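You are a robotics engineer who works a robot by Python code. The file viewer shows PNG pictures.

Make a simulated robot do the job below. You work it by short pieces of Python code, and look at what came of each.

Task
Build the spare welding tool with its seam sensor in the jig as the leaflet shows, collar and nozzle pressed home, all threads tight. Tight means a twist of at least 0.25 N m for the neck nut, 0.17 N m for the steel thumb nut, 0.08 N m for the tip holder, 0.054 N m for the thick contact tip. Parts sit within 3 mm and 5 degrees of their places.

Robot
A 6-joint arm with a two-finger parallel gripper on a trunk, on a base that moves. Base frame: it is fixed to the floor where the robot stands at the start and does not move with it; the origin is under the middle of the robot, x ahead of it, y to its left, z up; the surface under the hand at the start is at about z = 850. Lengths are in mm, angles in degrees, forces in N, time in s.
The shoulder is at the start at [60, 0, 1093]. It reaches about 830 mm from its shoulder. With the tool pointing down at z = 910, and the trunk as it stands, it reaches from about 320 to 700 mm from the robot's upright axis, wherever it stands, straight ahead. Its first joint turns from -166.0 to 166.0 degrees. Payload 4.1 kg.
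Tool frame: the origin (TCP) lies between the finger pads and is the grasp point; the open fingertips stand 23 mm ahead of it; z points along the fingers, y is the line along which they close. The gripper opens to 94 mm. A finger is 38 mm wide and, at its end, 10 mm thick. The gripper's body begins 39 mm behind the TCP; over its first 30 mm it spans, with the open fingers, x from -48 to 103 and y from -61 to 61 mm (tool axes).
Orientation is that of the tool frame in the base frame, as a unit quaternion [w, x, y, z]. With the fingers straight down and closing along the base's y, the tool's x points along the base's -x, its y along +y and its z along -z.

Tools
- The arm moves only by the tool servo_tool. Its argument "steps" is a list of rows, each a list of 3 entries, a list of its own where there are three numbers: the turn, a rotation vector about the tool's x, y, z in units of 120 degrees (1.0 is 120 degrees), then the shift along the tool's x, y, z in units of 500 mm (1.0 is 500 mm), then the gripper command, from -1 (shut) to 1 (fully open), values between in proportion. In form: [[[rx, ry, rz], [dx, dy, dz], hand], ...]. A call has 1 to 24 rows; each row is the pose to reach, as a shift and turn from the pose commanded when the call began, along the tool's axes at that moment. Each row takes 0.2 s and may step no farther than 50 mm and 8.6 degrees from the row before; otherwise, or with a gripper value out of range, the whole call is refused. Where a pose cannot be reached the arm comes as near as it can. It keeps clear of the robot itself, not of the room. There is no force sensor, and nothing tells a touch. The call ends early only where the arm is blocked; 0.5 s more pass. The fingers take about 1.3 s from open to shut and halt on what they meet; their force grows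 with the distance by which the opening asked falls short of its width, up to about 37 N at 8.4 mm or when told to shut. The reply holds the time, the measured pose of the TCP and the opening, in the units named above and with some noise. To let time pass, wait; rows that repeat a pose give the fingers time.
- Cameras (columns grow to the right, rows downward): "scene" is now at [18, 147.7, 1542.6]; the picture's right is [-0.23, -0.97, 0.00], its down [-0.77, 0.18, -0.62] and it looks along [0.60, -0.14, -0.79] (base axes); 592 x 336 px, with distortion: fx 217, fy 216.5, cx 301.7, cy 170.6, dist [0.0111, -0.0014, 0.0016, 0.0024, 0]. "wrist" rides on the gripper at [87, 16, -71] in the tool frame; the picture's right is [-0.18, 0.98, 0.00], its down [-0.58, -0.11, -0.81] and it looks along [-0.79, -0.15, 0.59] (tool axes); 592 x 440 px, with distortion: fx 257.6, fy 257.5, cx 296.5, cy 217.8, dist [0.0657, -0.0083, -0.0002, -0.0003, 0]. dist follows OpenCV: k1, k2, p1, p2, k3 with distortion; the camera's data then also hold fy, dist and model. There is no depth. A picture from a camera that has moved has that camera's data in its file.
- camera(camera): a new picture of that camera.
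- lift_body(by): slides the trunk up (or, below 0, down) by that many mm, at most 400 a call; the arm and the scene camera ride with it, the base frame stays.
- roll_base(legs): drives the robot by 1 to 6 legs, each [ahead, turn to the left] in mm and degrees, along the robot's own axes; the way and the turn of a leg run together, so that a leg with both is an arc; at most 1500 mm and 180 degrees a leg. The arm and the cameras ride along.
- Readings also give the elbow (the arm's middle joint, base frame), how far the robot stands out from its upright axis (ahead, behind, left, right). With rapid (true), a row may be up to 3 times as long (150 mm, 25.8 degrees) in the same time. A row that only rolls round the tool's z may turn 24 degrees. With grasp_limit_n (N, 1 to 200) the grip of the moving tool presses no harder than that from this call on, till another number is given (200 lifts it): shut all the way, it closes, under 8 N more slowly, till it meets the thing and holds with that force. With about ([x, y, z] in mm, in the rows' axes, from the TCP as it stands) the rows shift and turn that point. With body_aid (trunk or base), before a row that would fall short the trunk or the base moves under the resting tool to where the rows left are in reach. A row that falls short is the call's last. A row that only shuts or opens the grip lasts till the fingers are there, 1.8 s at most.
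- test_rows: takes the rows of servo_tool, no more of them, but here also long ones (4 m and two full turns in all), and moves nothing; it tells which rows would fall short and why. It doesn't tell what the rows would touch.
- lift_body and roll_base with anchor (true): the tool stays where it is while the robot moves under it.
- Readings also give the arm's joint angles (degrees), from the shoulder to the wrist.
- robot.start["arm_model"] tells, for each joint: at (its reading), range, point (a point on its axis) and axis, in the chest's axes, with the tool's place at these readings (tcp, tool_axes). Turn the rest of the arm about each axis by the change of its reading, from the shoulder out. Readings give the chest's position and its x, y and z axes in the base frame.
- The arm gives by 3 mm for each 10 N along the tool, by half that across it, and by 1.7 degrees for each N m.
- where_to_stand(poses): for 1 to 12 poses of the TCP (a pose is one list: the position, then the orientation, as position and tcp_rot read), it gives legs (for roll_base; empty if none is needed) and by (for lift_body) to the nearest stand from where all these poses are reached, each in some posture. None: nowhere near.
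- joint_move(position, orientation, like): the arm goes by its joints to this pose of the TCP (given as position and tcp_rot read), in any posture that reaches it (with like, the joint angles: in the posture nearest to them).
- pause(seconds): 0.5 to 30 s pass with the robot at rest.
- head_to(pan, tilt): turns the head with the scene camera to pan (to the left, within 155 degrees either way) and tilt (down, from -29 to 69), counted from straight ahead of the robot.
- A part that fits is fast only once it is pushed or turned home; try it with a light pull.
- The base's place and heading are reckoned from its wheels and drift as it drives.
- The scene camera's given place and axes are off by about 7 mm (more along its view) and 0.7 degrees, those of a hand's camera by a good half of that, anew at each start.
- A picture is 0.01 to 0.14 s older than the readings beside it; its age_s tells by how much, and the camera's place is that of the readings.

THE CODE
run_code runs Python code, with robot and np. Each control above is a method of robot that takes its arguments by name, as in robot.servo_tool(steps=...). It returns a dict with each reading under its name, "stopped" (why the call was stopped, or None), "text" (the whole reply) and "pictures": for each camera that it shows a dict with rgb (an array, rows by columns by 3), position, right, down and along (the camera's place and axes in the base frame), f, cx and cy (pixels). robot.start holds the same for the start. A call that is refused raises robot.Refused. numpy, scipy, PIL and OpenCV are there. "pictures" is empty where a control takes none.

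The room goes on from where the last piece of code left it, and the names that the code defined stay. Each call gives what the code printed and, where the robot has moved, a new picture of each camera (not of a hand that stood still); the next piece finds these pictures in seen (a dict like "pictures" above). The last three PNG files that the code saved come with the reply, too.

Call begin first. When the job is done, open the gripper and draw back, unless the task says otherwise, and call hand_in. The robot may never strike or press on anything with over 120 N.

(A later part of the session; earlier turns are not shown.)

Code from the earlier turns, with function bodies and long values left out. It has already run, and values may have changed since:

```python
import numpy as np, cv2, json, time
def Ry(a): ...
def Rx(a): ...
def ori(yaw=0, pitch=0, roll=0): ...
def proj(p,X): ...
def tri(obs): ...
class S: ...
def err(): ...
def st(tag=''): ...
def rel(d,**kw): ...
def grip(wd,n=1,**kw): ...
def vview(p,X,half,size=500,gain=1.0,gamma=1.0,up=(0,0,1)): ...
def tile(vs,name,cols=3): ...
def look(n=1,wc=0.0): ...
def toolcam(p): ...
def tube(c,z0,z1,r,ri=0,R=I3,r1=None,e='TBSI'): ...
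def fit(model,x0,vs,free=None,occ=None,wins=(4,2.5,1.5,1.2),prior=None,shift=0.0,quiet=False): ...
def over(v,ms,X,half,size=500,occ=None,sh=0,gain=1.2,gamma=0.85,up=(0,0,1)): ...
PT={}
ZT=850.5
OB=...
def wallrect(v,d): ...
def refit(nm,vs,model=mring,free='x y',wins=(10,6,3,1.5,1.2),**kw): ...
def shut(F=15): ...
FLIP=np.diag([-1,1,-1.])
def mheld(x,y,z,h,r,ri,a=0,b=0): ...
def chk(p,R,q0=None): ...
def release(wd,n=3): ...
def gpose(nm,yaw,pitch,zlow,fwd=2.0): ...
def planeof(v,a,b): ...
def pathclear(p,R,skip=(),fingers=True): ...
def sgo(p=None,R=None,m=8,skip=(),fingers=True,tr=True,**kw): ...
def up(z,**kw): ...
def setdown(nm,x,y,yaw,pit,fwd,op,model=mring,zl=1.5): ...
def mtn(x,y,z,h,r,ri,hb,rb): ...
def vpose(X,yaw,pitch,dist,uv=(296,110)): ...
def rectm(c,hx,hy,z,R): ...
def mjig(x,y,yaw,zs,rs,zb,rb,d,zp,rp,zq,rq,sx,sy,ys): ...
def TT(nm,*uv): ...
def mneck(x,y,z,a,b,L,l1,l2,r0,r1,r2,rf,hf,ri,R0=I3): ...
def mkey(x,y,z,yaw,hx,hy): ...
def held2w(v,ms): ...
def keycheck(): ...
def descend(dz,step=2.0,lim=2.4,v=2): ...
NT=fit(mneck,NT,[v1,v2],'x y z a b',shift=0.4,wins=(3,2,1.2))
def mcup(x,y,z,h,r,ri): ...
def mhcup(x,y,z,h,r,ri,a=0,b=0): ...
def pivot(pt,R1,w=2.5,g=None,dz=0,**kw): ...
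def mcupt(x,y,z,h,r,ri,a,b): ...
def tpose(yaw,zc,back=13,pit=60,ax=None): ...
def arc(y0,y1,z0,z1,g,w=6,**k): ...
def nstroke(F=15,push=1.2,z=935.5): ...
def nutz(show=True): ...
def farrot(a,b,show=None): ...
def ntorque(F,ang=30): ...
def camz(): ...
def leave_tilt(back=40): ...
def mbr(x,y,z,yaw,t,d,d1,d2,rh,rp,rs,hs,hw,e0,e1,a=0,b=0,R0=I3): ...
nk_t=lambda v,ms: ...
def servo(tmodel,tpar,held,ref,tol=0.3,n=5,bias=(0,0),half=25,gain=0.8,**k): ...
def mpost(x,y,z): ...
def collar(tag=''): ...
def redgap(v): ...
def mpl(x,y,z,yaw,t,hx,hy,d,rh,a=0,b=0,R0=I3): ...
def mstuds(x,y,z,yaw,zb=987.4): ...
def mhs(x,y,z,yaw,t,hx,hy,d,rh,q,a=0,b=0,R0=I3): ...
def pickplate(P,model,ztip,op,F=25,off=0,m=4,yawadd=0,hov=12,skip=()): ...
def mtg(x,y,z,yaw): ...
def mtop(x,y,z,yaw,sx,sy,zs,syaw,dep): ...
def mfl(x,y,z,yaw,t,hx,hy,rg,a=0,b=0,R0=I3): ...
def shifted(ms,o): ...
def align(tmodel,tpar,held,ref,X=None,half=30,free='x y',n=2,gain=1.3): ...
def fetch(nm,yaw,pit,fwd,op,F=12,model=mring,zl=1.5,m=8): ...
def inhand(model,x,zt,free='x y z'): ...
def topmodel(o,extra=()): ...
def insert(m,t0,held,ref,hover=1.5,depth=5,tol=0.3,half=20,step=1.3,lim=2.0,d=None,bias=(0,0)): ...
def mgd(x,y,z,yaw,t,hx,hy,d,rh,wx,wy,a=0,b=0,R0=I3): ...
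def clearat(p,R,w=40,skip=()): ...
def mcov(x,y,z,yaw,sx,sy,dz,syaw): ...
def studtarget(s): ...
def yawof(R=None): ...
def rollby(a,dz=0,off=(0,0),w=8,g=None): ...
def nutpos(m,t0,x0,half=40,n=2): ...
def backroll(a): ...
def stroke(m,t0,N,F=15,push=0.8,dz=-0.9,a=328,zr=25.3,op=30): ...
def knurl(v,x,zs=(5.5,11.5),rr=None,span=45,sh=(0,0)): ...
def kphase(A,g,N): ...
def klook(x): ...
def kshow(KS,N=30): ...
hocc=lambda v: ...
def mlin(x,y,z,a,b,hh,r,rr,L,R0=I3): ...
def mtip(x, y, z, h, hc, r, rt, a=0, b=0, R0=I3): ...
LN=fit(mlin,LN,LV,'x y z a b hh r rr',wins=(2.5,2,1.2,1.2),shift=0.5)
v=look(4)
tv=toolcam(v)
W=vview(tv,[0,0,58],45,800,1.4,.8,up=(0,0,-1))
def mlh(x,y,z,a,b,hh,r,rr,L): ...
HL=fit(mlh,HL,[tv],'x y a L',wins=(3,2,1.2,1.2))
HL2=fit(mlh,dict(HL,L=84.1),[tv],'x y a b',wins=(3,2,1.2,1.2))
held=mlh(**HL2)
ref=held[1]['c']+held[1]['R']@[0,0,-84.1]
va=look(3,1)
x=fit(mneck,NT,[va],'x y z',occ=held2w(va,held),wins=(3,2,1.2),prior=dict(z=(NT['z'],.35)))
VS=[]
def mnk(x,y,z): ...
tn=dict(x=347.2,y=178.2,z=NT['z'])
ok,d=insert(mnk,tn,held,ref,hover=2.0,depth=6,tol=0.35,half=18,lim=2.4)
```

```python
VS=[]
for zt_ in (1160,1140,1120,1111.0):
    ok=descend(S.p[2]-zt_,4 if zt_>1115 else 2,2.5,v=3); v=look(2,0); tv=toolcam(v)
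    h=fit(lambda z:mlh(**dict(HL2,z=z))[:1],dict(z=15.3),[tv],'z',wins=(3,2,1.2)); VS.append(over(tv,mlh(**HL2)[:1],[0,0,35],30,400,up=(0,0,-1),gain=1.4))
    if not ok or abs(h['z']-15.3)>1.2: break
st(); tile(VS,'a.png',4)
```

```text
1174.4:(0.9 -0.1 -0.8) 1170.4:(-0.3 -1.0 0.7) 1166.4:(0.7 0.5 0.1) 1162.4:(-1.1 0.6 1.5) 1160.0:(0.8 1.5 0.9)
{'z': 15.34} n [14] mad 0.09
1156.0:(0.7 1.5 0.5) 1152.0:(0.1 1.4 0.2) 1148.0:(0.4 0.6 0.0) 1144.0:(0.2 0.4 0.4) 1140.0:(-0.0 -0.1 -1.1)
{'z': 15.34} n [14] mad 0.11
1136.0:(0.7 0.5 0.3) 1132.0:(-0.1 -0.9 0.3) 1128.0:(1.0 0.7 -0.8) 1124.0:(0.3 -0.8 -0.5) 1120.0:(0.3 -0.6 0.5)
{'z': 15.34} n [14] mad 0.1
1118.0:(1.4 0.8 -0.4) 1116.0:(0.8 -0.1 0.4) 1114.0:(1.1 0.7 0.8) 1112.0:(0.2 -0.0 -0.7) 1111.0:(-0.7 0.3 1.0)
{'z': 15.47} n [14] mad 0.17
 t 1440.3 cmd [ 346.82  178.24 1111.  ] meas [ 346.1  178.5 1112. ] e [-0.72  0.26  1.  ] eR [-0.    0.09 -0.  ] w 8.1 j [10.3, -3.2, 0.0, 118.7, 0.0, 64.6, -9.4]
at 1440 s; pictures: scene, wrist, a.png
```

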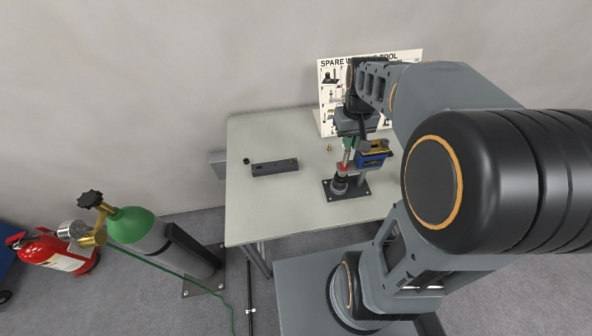

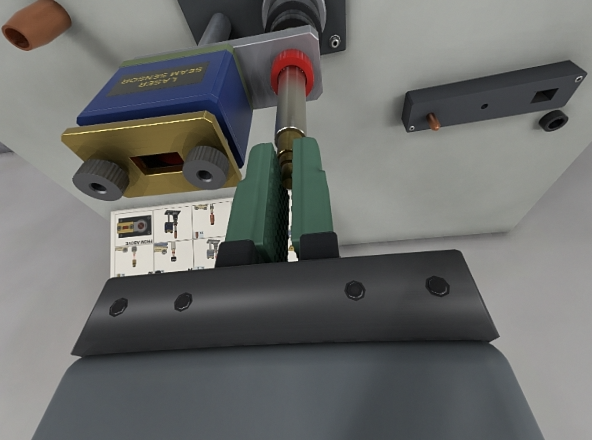

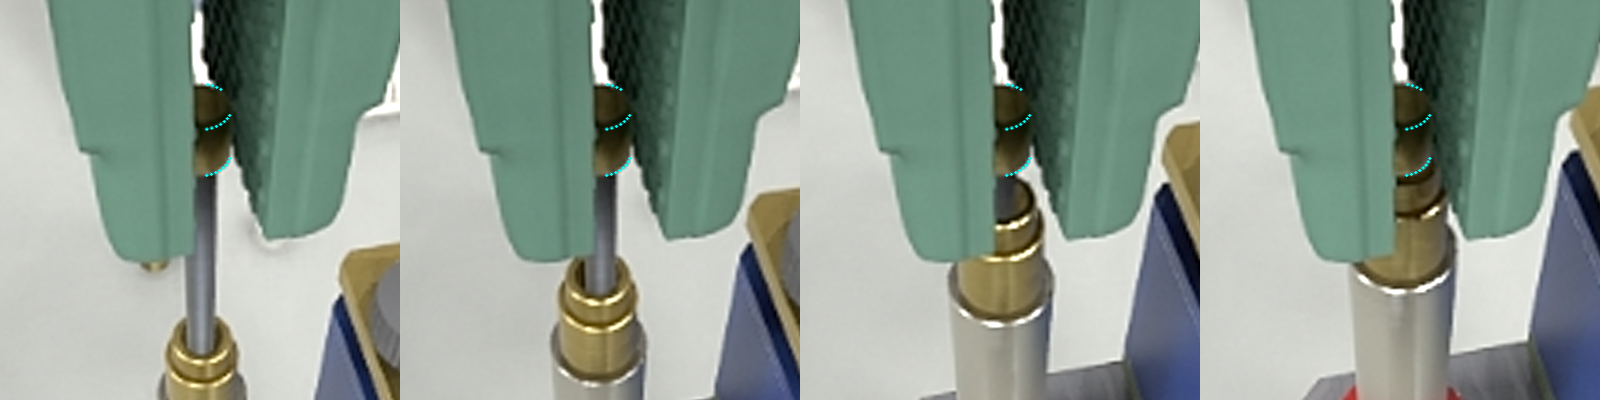

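```python
release(26); rel([0,0,8],v=5); v=look(3,0)
x=fit(mnk,tn,[v],'x y z',wins=(3,2,1.2),prior=dict(z=(NT['z'],.35)),occ=mlin(**dict(LN,x=347,y=178.3,z=1095.1)))
l=fit(lambda x,y,z:mlin(**dict(LN,x=x,y=y,z=z))[:1],dict(x=x['x'],y=x['y'],z=x['z']+9.6),[v],'x y z',prior=dict(x=(x['x'],.2),y=(x['y'],.2)),wins=(3,2,1.2))
tile([vview(v,[347,178,1085],22,500,1.3,.8)],'b.png')
OB['head']=np.array([[347,178.3,1091,5.]])
up(1160); sgo([450,200,1160],ori(5.4))
X=np.array([655,90,905.])
for yaw,pit,dist in ((5,15,170),(5,25,170),(5,25,200)):
    p,R=vpose(X,yaw,pit,dist,uv=(296,80)); print(p,clearat(p,R))
```

```text
{'x': 346.79, 'y': 179.02, 'z': 1085.46} n [151] mad 0.2
{'x': 346.79, 'y': 179.31, 'z': 1094.85} n [84] mad 0.3
[648.8   86.76 989.14] (0.0, (29, 'leaf', 'body'), array([ 18.,  55.,  55.,   5.,  56., -19.]))
[634.34  85.5  986.74] (0.0, (51, 'leaf', 'body'), array([ 19.,  46.,  72.,  12.,  38., -26.]))
[ 611.36   85.9  1006.01] (0.0, (81, 'leaf', 'body'), array([ 19.,  40.,  79.,  13.,  37., -27.]))
at 1445 s; pictures: scene, wrist, b.png
```

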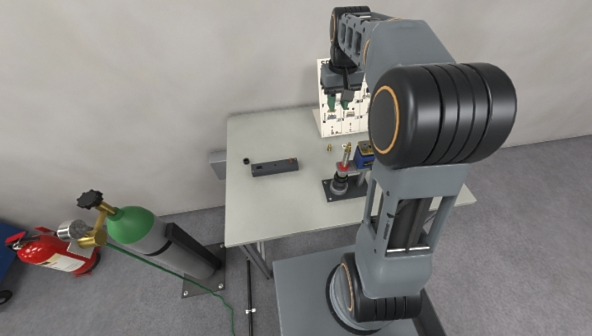

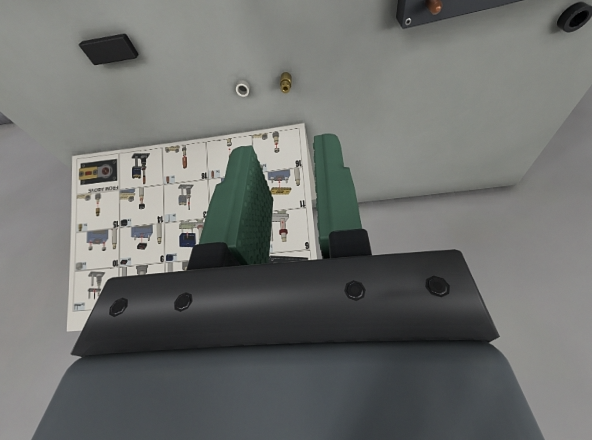

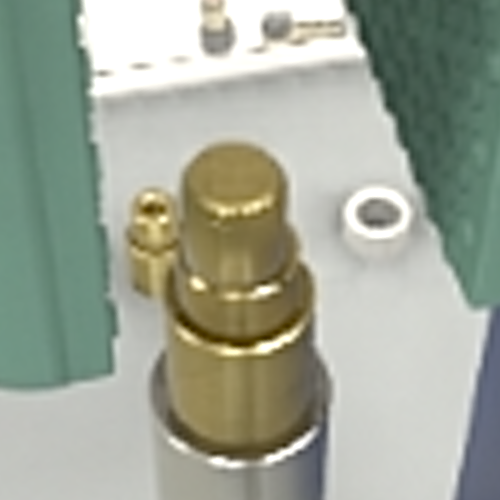

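```python
grip(60); LF=[]
nb=np.array([-0.865,-0.083,0.494]); ub=np.array([41,-417,0.]); ub/=np.linalg.norm(ub); wb=np.cross(nb,ub); wb*=np.sign(wb[2]); ob=np.array([607,200,855.])
for s,t_ in ((120,45),(320,90)):
    X=ob+ub*s+wb*t_; p,R=vpose(X,-5 if s>200 else 5,35,185,uv=(296,75)); print(p,clearat(p,R))
    sgo([p[0]-40,p[1],1140],R); sgo(p,R); LF.append(look(4,1)); sgo([p[0]-40,p[1],1140],R)
def leafrect(v,s0_,s1,t0,t1,k=6):
    U,V=np.meshgrid(np.arange(s0_,s1,1/k),np.arange(t1,t0,-1/k)); uv=proj(v,ob+U[...,None]*ub+V[...,None]*wb).astype(np.float32)
    return dict(rgb=cv2.remap(v['rgb'].astype(np.float32),uv[...,0],uv[...,1],cv2.INTER_CUBIC)*1.1)
tile([leafrect(LF[0],0,260,-5,85)],'a.png'); tile([leafrect(LF[1],230,420,-5,145,7)],'b.png')
```

```text
[594.79  76.79 980.84] (0.0, (60, 'hs', 'cam'), array([ 22.,  38.,  92.,  35.,  21., -50.]))
[ 636.15 -111.99 1019.94] (0.0, (84, 'leaf', 'body'), array([ 37.,  55.,  53.,  22.,  41., -38.]))
at 1454 s; pictures: scene, wrist, a.png, b.png
```

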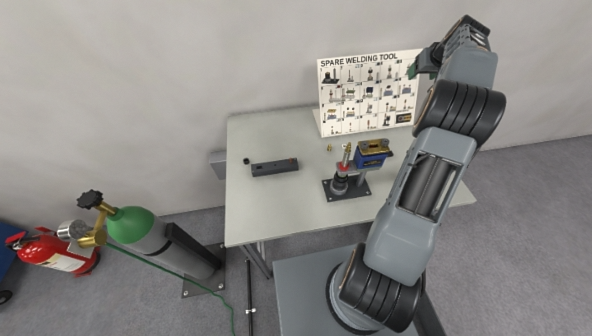

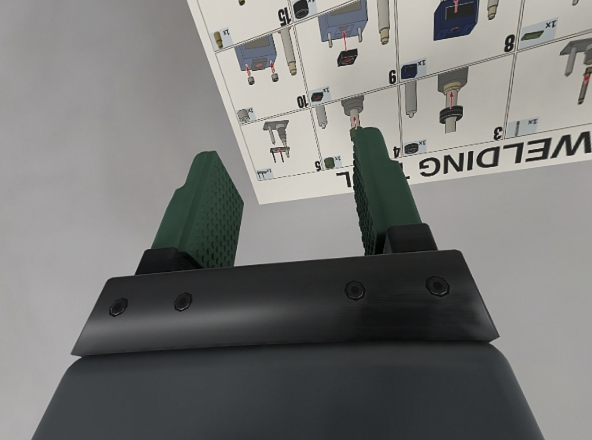

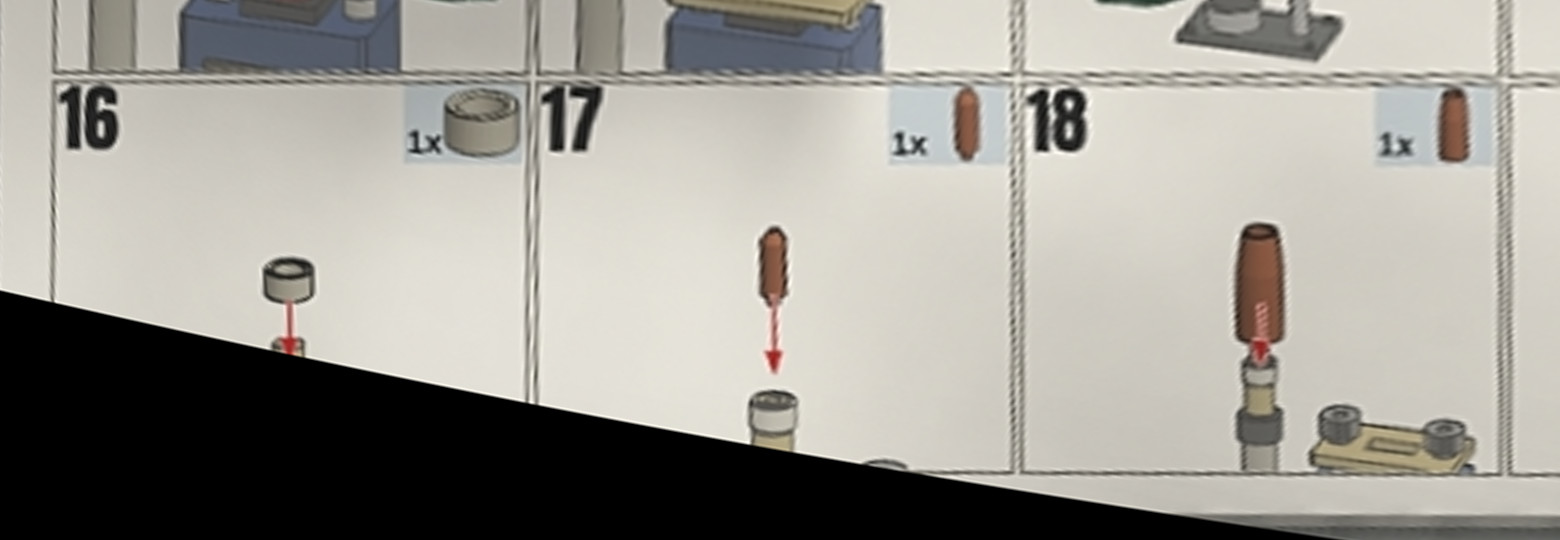

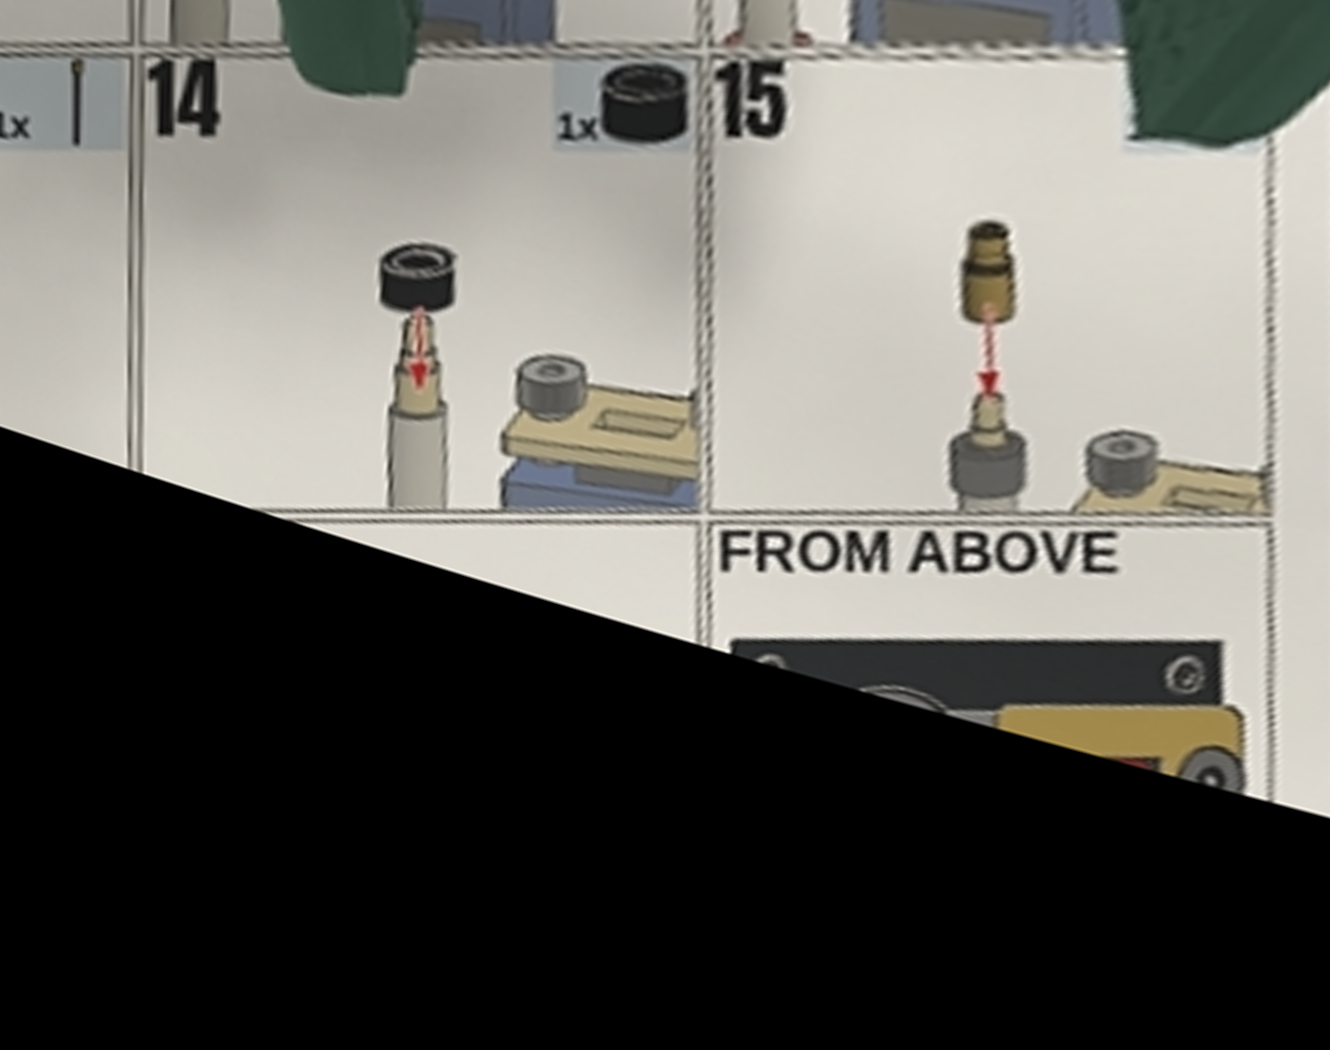

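```python
HV=[]; IV=[]
sgo([520,150,1150],ori(0,15))
X=np.array([541,179,864.])
for yaw,pit in ((-15,20),(-60,25)):
    p,R=vpose(X,yaw,pit,140,uv=(296,95)); print(p,clearat(p,R)); sgo([p[0],p[1],max(S.p[2],p[2])],R); sgo(p,R); HV.append(look(3,1))
up(1000); X=np.array([505,515,857.])
for yaw,pit in ((0,15),(50,15)):
    p,R=vpose(X,yaw,pit,145,uv=(296,95)); print(p,clearat(p,R)); sgo([p[0],p[1],max(S.p[2],p[2])],R); sgo(p,R); IV.append(look(3,1))
tile([vview(v,[541,179,864],24,500,1.3,.8) for v in HV]+[vview(v,X,24,500,1.6,.7) for v in IV],'a.png',2)
```

```text
[542.8  174.31 921.38] (0.0, (37, 'br', 'cam'), array([  8.,  38., 100., -11.,  24.,  23.]))
[536.45 178.75 921.42] (0.0, (52, 'tip', 'cam'), array([  2.,  41.,  95., -37.,  39.,  93.]))
[509.58 511.37 917.57] (0.0, (62, 'rack', 'body'), array([-28.,  49.,  79., -13.,  41.,  43.]))
[510.72 516.18 917.57] (0.0, (55, 'rack', 'cam'), array([-24.,  49.,  79.,   8.,  38., -25.]))
at 1466 s; pictures: scene, wrist, a.png
```

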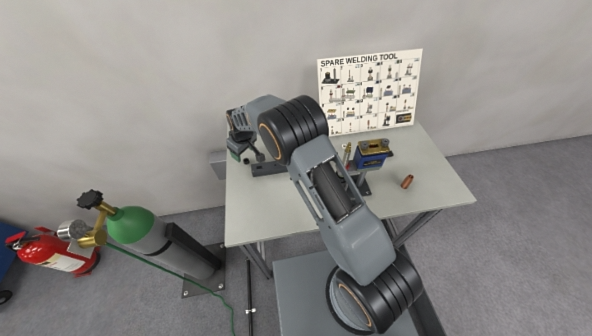

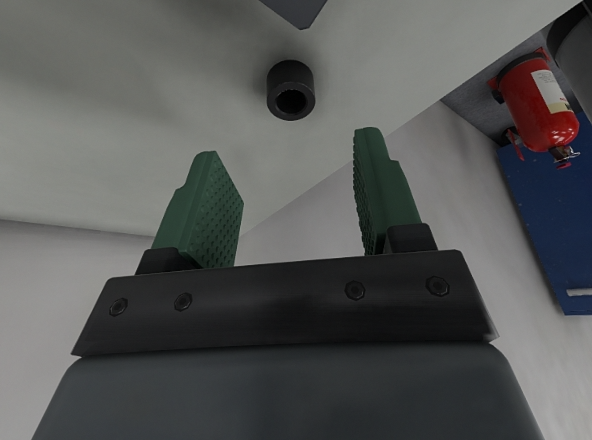

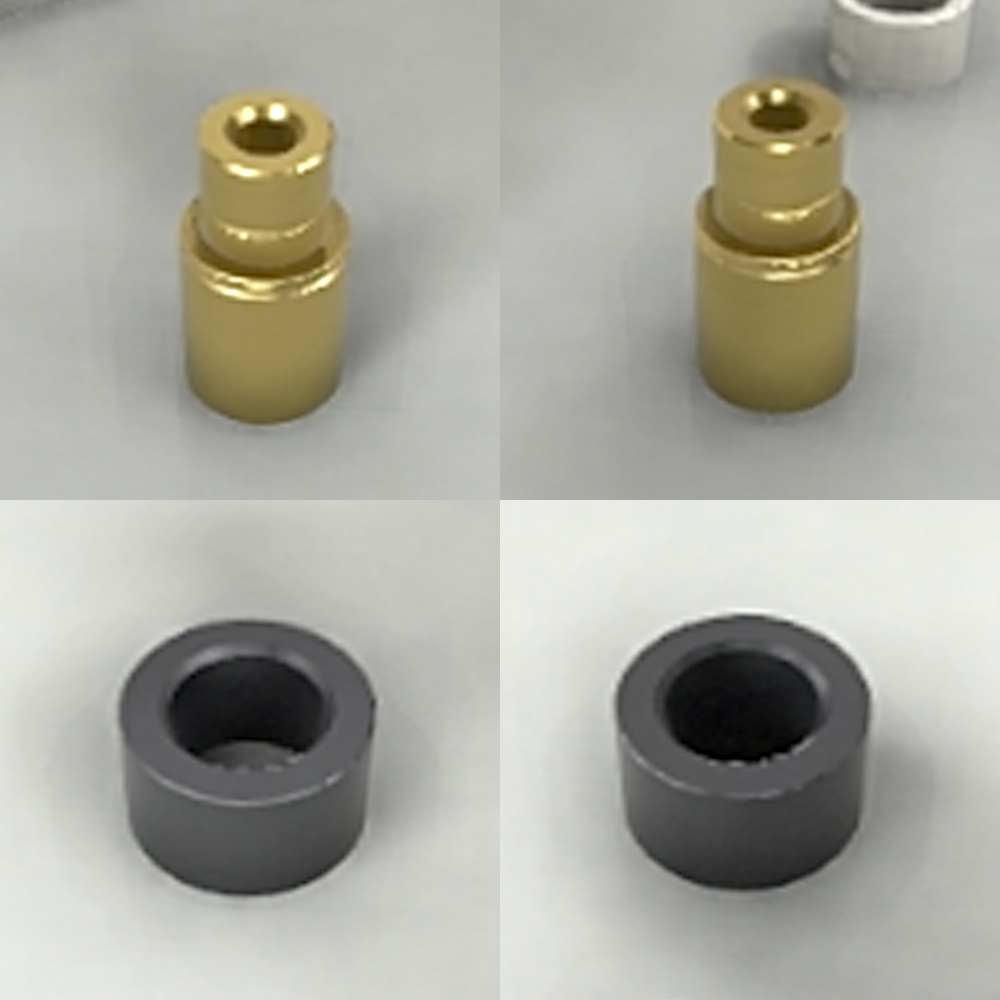

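```python
def mhold(x,y,z,h,h1,r,r2,ri): return [tube([x,y,z],0,h1,r,0,e='TBS'),tube([x,y,z],h1,h,r2,ri,e='TSI')]
W=[vview(v,[541,179,864],24,500) for v in HV]; Xt,res=tri([(W[0],(266,132)),(W[1],(780-500,114))]); print(Xt,res)
PT['hold']=dict(x=Xt[0],y=Xt[1],z=ZT,h=Xt[2]-ZT,h1=17,r=7.6,r2=6,ri=3.5)
PT['hold']=fit(mhold,PT['hold'],HV,'x y h h1 r r2 ri',wins=(3,2,1.2,1.2),shift=0.4); sh=S.sh.copy()
VS=[over(v,mhold(**PT['hold']),[541,179,864],24,500,sh=sh[i]) for i,v in enumerate(HV)]
PT['ins']=dict(x=505,y=515,z=ZT,h=14,r=12,ri=7.5)
PT['ins']=fit(mcup,PT['ins'],IV,'x y h r ri',wins=(3,2,1.2,1.2),shift=0.4); sh=S.sh.copy()
VS+=[over(v,mcup(**PT['ins']),[505,515,857],24,500,sh=sh[i],gain=1.6,gamma=.7) for i,v in enumerate(IV)]; tile(VS,'a.png',2)
for yaw in (-30,0,20,50): print(yaw,clearat(np.array([505,515,ZT+25]),ori(yaw)))
```

```text
[538.28 178.61 879.84] [1.4817493999149263, 1.456215051503334]
{'x': 538.27, 'y': 178.63, 'h': 29.01, 'h1': 18.37, 'r': 7.89, 'r2': 5.89, 'ri': 2.68} n [176, 178] mad 0.14 sh [[-0.1, 0.1, 0.1], [0.1, -0.1, -0.1]]
{'x': 504.32, 'y': 515.41, 'h': 13.08, 'r': 11.85, 'ri': 7.24} n [121, 123] mad 0.07 sh [[-0.1, 0.0, -0.0], [0.1, -0.0, 0.0]]
-30 (0.0, (33, 'rack', 'body'), array([-26.,  59.,  65.,   0.,  55.,  62.]))
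0 (0.0, (33, 'rack', 'body'), array([-26.,  59.,  65.,   0.,  55.,  32.]))
20 (0.0, (34, 'rack', 'body'), array([-26.,  59.,  65.,   0.,  55.,  12.]))
50 (0.0, (34, 'rack', 'body'), array([-26.,  59.,  65.,   0.,  55., -18.]))
at 1466 s; pictures: a.png
```

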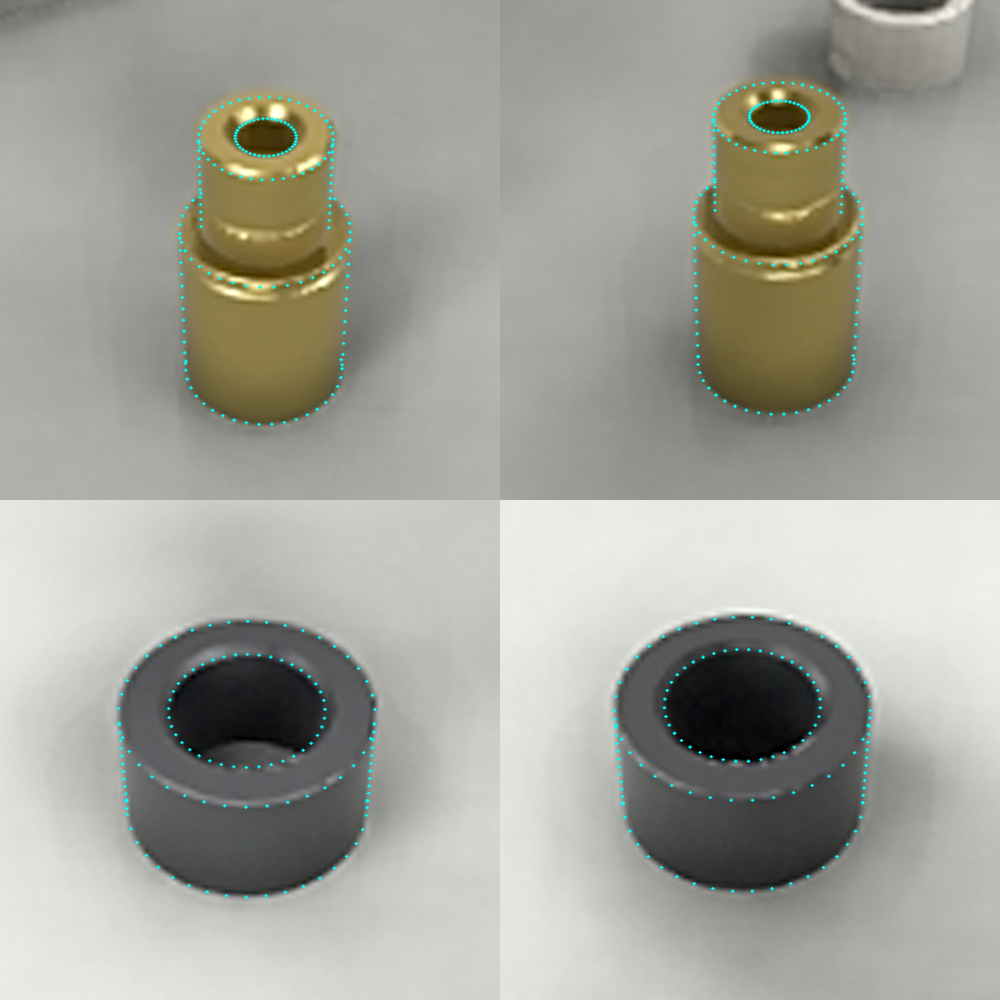

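```python
VS=[]
zt=fetch('ins',10,0,0,40,F=15,model=mcup,zl=2.5)
held,ref=inhand(mcup,PT['ins'],zt); print(ref)
up(1160); sgo([tn['x'],tn['y'],1160],ori(95.4))
def mnk2(x,y,z): return mnk(x,y,z)+mlin(**dict(LN,x=x,y=y,z=z+9.5,a=0,b=0))[:1]
sgo([tn['x'],tn['y'],tn['z']+9.5+ref[2]+14],v=10)
d,t=align(mnk2,tn,held,ref,half=35,free='x y z')
tile(VS,'a.png',2) if False else (tile(VS[:2],'b.png',2),tile(VS[2:],'a.png'))
```

```text
{'x': 503.86, 'y': 515.06} n [125] mad 0.16
{'x': 504.16, 'y': 515.27} n [123] mad 0.18
886.5:(-0.2 0.5 0.0) 882.5:(-0.2 0.4 0.4) 878.5:(1.4 -0.1 0.2) 876.0:(-0.7 0.3 0.0)
width 22.8
width 22.8 zt 25.55121495063065
{'x': 0.33, 'y': 0.27, 'z': 25.5} n [84] mad 0.08
[ 0.33  0.27 25.5 ]
to go [  0.01   0.99 -22.59] at [ 346.52  177.87 1108.06] target dz 0.0
at 1482 s; pictures: scene, wrist, b.png, a.png
```

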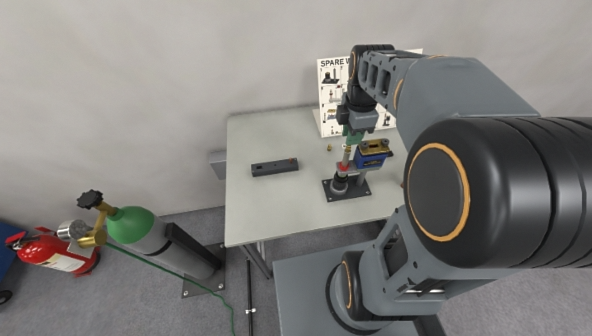

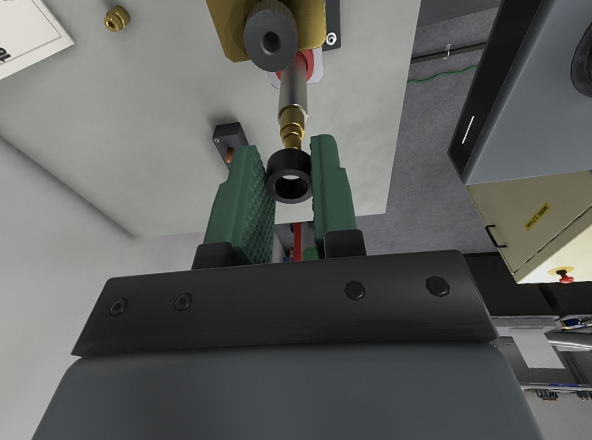

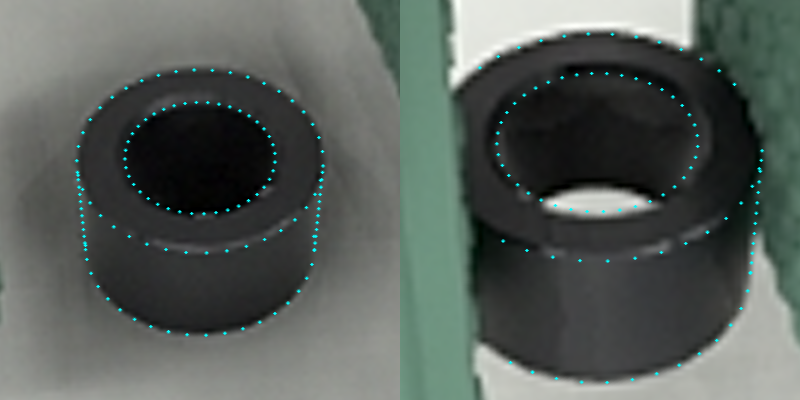

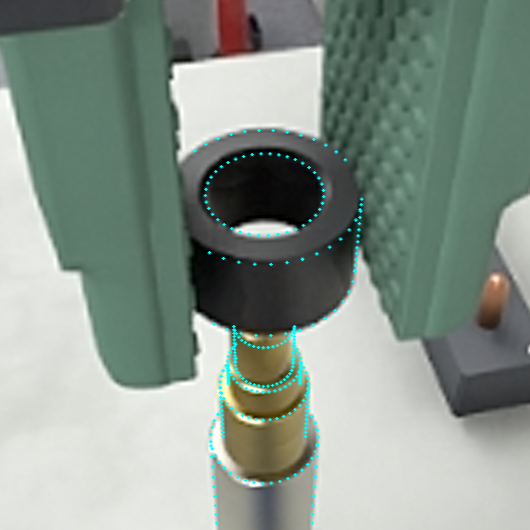

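```python
VS=[]
rel([d[0]*.8,d[1]*.8,0]); descend(-d[2]-11,4,2.6,v=4); d,t=servo(mnk2,tn,held,ref,tol=0.4,n=4,half=30,free='x y z')
descend(-d[2]+3,3,2.6,v=3); d,t=servo(mnk2,tn,held,ref,tol=0.35,n=5,half=30,free='x y z')
ok=descend(9-d[2],1.3,2.3,v=1.3); d,t=align(mnk2,tn,held,ref,half=30,free='x y z'); print(ok)
if ok: ok=descend(20.0-d[2],2,2.3,v=2); d,t=align(mnk2,tn,held,ref,half=30,free='x y z')
st(); tile(VS[-3:],'a.png',3)
```

```text
1130.1:(1.1 0.4 -1.4) 1126.1:(0.3 0.3 -0.1) 1122.5:(0.6 -1.0 -2.1)
to go [-0.65 -0.72 -9.92] at [ 347.22  178.44 1095.29] target dz -0.1
to go [-0.42 -0.65 -9.92] at [ 347.2   178.5  1095.34] target dz -0.0
to go [  0.97   0.66 -10.7 ] at [ 346.04  178.04 1096.23] target dz 0.1
to go [ -0.03   0.62 -10.47] at [ 346.62  177.83 1095.94] target dz 0.0
1119.5:(0.5 -2.1 -1.4) 1116.5:(0.4 -1.0 -0.6) 1113.5:(0.3 -0.8 -1.0) 1110.5:(0.1 0.1 -0.8) 1109.1:(0.3 -0.3 -0.1)
to go [0.11 0.53 2.02] at [ 346.9   177.94 1083.51] target dz 0.1
to go [-0.03 -0.78  2.26] at [ 347.1   179.72 1083.24] target dz 0.1
to go [0.14 0.2  2.37] at [ 346.66  178.15 1083.14] target dz 0.1
1107.8:(0.1 -0.1 -0.5) 1106.5:(-0.5 -0.4 -0.6) 1105.2:(0.1 0.2 0.8) 1103.9:(1.1 -0.9 -0.6) 1102.6:(-0.8 -1.1 -0.6) 1102.4:(-0.8 -1.1 -0.4)
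to go [-0.21  0.47  8.82] at [ 346.59  177.86 1076.67] target dz 0.0
True
1100.4:(-0.1 -0.4 -0.2) 1098.4:(1.1 0.6 -0.5) 1096.4:(-1.0 0.8 0.2) 1094.4:(1.0 1.0 0.4) 1092.4:(0.7 0.3 -0.5) 1091.2:(0.5 0.6 -1.0)
to go [-0.41 -0.05 20.05] at [ 347.57  178.52 1065.39] target dz -0.0
 t 1494.4 cmd [ 347.02  178.33 1091.24] meas [ 347.5  178.9 1090.2] e [ 0.48  0.57 -1.04] eR [-0.06 -0.12 -0.13] w 22.8 j [10.4, -2.0, 0.0, 121.0, 0.0, 60.8, -99.3]
at 1494 s; pictures: scene, wrist, a.png
```

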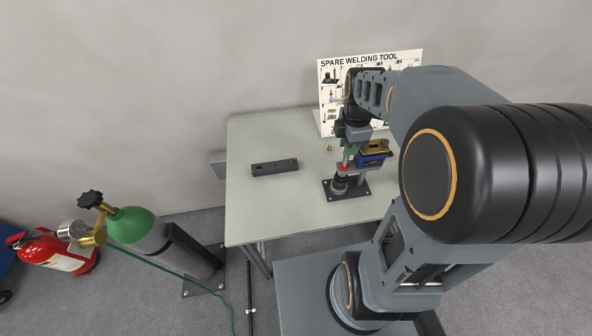

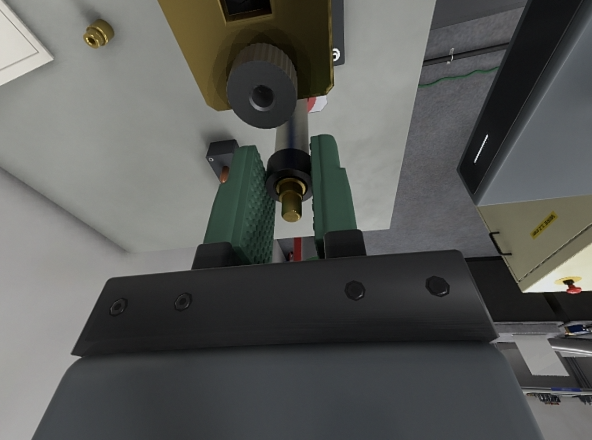

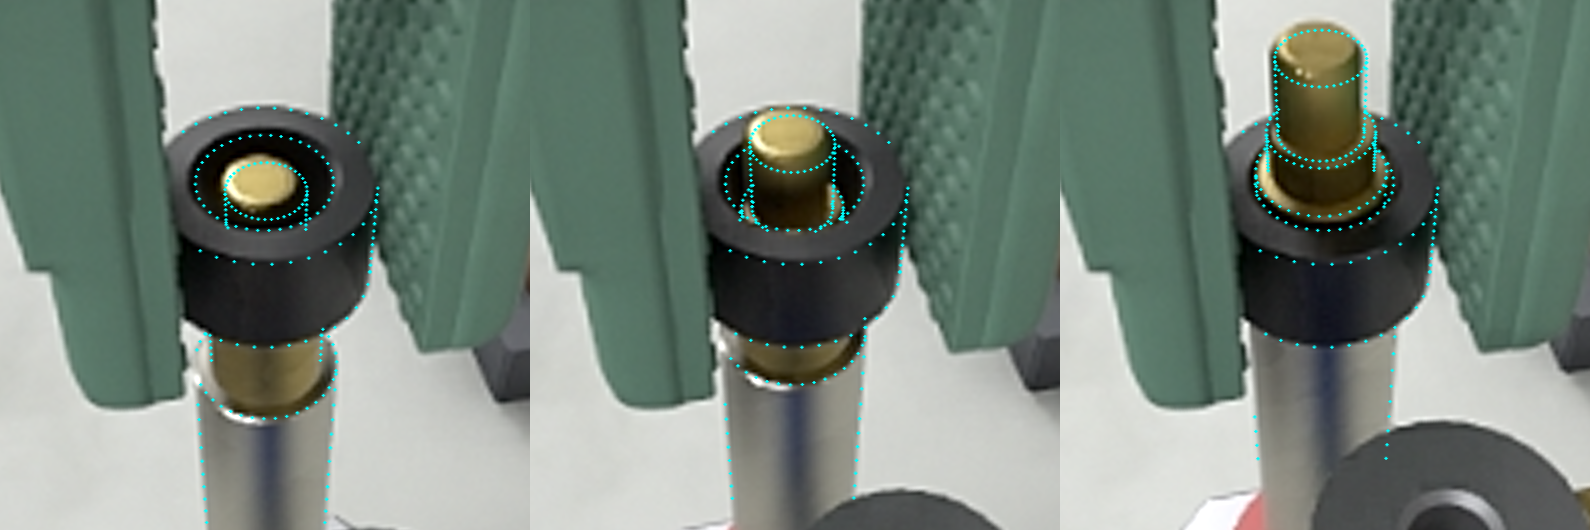

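```python
VS=[]
descend(2,1,2.3,v=1); d,t=align(mnk2,tn,held,ref,half=30,free='x y z'); rel([0,0,1]); release(36); rel([0,0,22],v=8); v=look(3,0)
def mnk3(x,y,z,di=-20.2): return mnk2(x,y,z)+mcup(**dict(PT['ins'],x=x,y=y,z=z+di))
x=fit(mnk3,dict(tn,di=-20.2),[v],'x y z di',wins=(3,2,1.2),prior=dict(z=(NT['z'],.35)))
VS.append(over(v,mnk3(**x),[347,178,1078],25,530)); tile(VS,'a.png',2)
OB['ins']=np.array([[347,178.3,1072,13.]])
for yaw in (-60,-30,0,30,60): print(yaw,clearat(np.array([538.3,178.6,ZT+25]),ori(yaw)))
```

```text
1090.2:(0.5 0.6 -0.0) 1089.2:(0.5 0.6 1.0)
to go [-0.44 -0.06 20.07] at [ 347.58  178.53 1065.37] target dz -0.0
{'x': 346.57, 'y': 177.26, 'z': 1085.31, 'di': -19.5} n [288] mad 0.27
-60 (0.0, (19, 'leaf', 'body'), array([ 9., 50., 84.,  0., 46., 57.]))
-30 (0.0, (23, 'leaf', 'body'), array([ 9., 50., 84.,  0., 46., 27.]))
0 (0.0, (44, 'leaf', 'body'), array([ 9., 50., 84.,  0., 46., -3.]))
30 (0.0, (27, 'leaf', 'body'), array([  9.,  50.,  84.,   0.,  46., -33.]))
60 (0.0, (18, 'leaf', 'body'), array([  9.,  50.,  84.,   0.,  46., -63.]))
at 1498 s; pictures: scene, wrist, a.png
```

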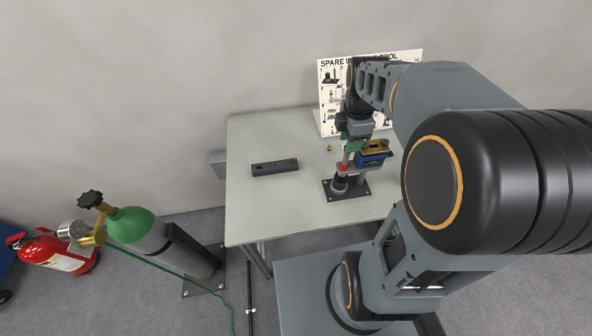

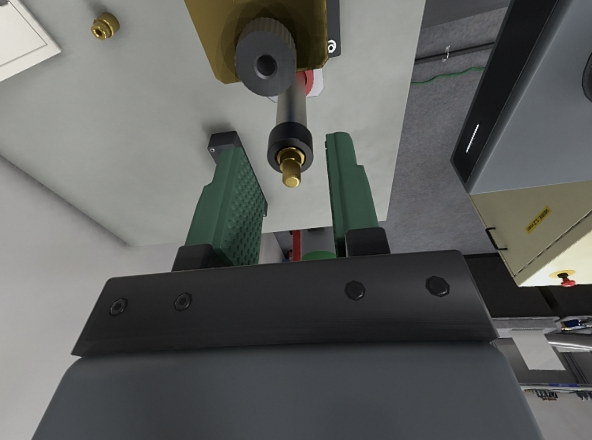

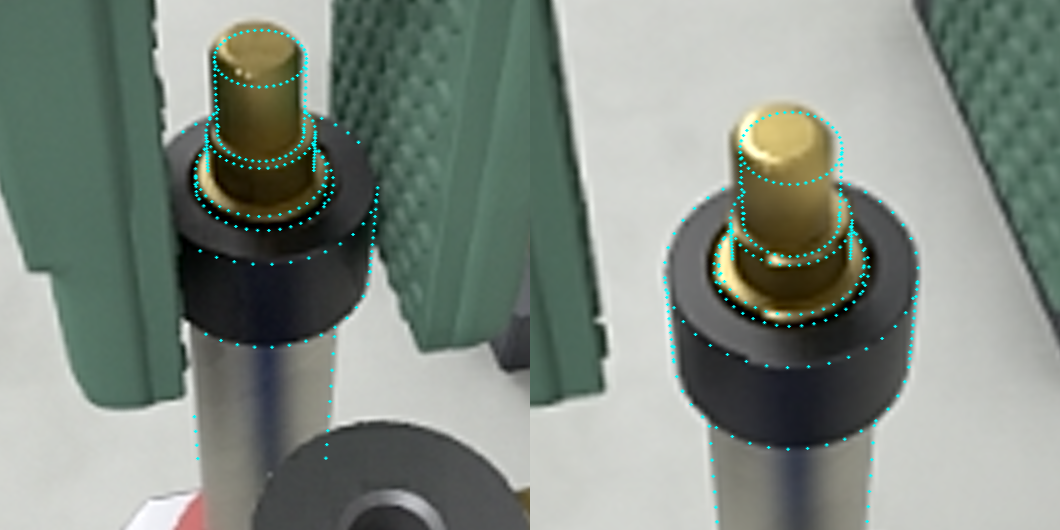

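```python
VS=[]; up(1160); sgo([538,178.6,1160],ori(3))
zt=fetch('hold',3,0,0,32,F=15,model=mhold,zl=4.0)
held,ref=inhand(mhold,PT['hold'],zt); print(ref); tile(VS,'b.png',2); VS=[]
up(1160); sgo([tn['x'],tn['y'],1160],ori(5.4))
sgo([tn['x'],tn['y'],tn['z']+9.5+ref[2]+12],v=10)
def mnk4(x,y,z): return mnk(x,y,z)+mcup(**dict(PT['ins'],x=x,y=y,z=z-19.7))
d,t=align(mnk4,tn,held,ref,half=35,free='x y z'); tile(VS,'a.png')
```

```text
Traceback (most recent call last):
  File "code163", line 1, in <module>
    VS=[]; up(1160); sgo([538,178.6,1160],ori(3))
           ~~^^^^^^
RuntimeError: path not clear (5, 'head', 'finger') to [ 347.02  178.33 1160.  ]
at 1498 s; pictures: none, as the robot has not moved
```

```python
VS=[]; NK_=('head','neck','ins'); up(1160,skip=NK_); sgo([538,178.6,1160],ori(3))
zt=fetch('hold',3,0,0,32,F=15,model=mhold,zl=4.0)
held,ref=inhand(mhold,PT['hold'],zt); print(ref); tile(VS,'b.png',2); VS=[]
up(1160); sgo([tn['x'],tn['y'],1160],ori(5.4))
sgo([tn['x'],tn['y'],tn['z']+9.5+ref[2]+12],v=10)
def mnk4(x,y,z): return mnk(x,y,z)+mcup(**dict(PT['ins'],x=x,y=y,z=z-19.7))
d,t=align(mnk4,tn,held,ref,half=35,free='x y z'); tile(VS,'a.png')
```

```text
{'x': 537.81, 'y': 178.38} n [179] mad 0.22
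{'x': 537.27, 'y': 178.45} n [174] mad 0.25
902.8:(0.3 -0.2 -0.8) 898.8:(-0.5 1.6 0.3) 894.8:(-0.1 2.6 0.6) 890.8:(-0.8 2.1 0.3) 886.8:(-1.0 1.7 -0.9) 882.8:(-0.1 0.2 -0.8) 878.8:(0.2 0.4 -0.3) 877.5:(0.7 1.6 -0.4)
width 15.2
width 15.2 zt 26.58173769413122
{'x': -0.28, 'y': 0.05, 'z': 26.46} n [107] mad 0.21
[-0.28  0.05 26.46]
to go [ -0.68  -0.19 -21.46] at [ 347.74  179.05 1106.98] target dz 0.1
at 1518 s; pictures: scene, wrist, b.png, a.png
```

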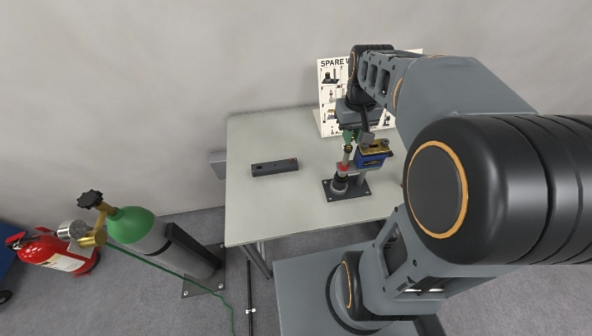

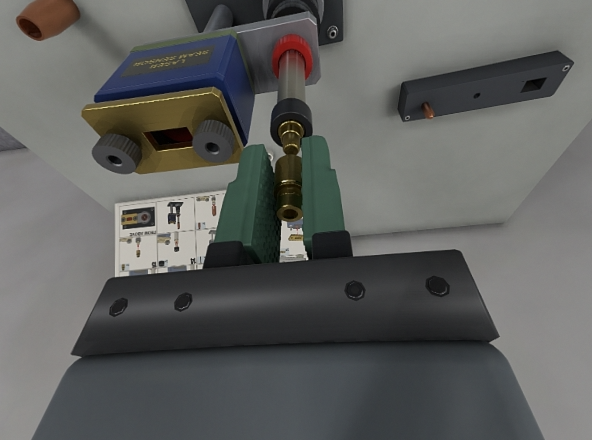

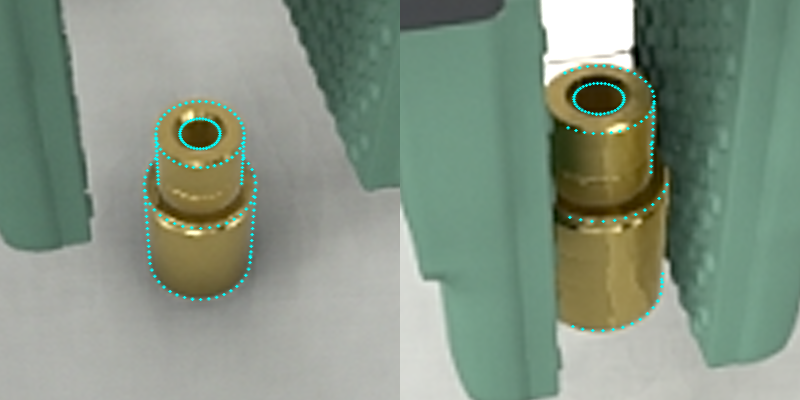

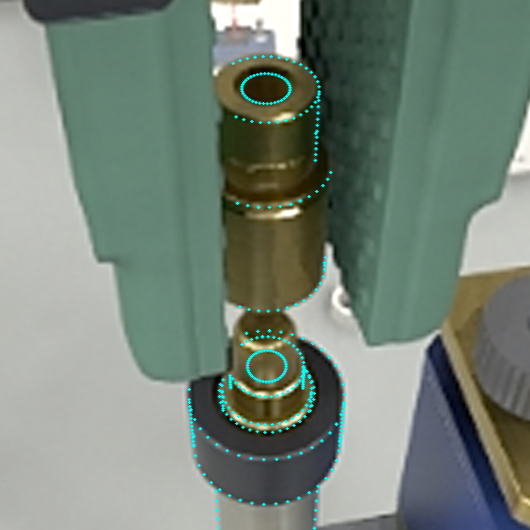

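```python
VS=[]
rel([d[0]*.8,d[1]*.8,d[2]+11.5],v=4); d,t=servo(mnk4,tn,held,ref,tol=0.35,n=6,half=30,free='x y z')
ok=descend(-d[2]-2,2,2.5,v=2); d,t=servo(mnk4,tn,held,ref,tol=0.3,n=5,half=30,free='x y z')
for i in range(8):
    rel([0,0,-0.9],v=1); e,er=err(); print('cmd %.1f'%S.p[2],e,end=' '); d,t=align(mnk4,tn,held,ref,half=30,free='x y z')
    lag=(t['z']-d[2]+ref[2])-S.p[2]
    if (e[2]>1.8 and lag>1.8 and d[2]>-1) or d[2]>2.5: break
tile([VS[0],VS[-3],VS[-1]],'a.png',3)
```

```text
to go [ -0.76   0.54 -11.51] at [ 348.45  177.84 1097.03] target dz 0.1
to go [  0.48   0.51 -11.59] at [ 346.84  177.63 1097.11] target dz 0.1
to go [  0.46   0.47 -11.6 ] at [ 346.82  177.63 1097.09] target dz 0.1
to go [ -0.05  -0.71 -10.79] at [ 347.1   179.52 1096.23] target dz -0.0
to go [  0.01  -0.58 -10.72] at [ 347.1   179.44 1096.18] target dz 0.0
to go [  0.18   0.42 -10.83] at [ 347.31  177.95 1096.3 ] target dz 0.0
1121.5:(-0.9 -0.5 0.0) 1119.5:(0.2 0.3 0.0) 1117.5:(-0.3 -0.2 -1.2) 1115.5:(0.8 -0.5 -0.4) 1114.6:(0.3 -0.2 -1.2)
to go [-0.11  0.22 -1.89] at [ 347.65  178.09 1087.38] target dz 0.0
cmd 1113.7 [-0.    0.07 -2.34] to go [-0.52  0.26 -0.19] at [ 347.38  178.02 1085.61] target dz -0.0
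cmd 1112.8 [-0.1   0.07 -1.54] to go [-0.4   0.22 -0.13] at [ 347.27  178.07 1085.54] target dz -0.0
cmd 1111.9 [ 0.5   0.77 -0.14] to go [0.31 0.02 0.25] at [ 347.06  179.11 1085.24] target dz 0.0
cmd 1111.0 [0.5  0.77 0.76] to go [0.19 0.11 0.26] at [ 347.1   179.11 1085.2 ] target dz 0.0
cmd 1110.1 [0.5  0.77 1.66] to go [0.26 0.08 0.26] at [ 347.09  179.11 1085.22] target dz 0.0
cmd 1109.2 [0.5  0.77 2.56] to go [0.21 0.1  0.24] at [ 347.1   179.12 1085.23] target dz 0.0
at 1526 s; pictures: scene, wrist, a.png
```

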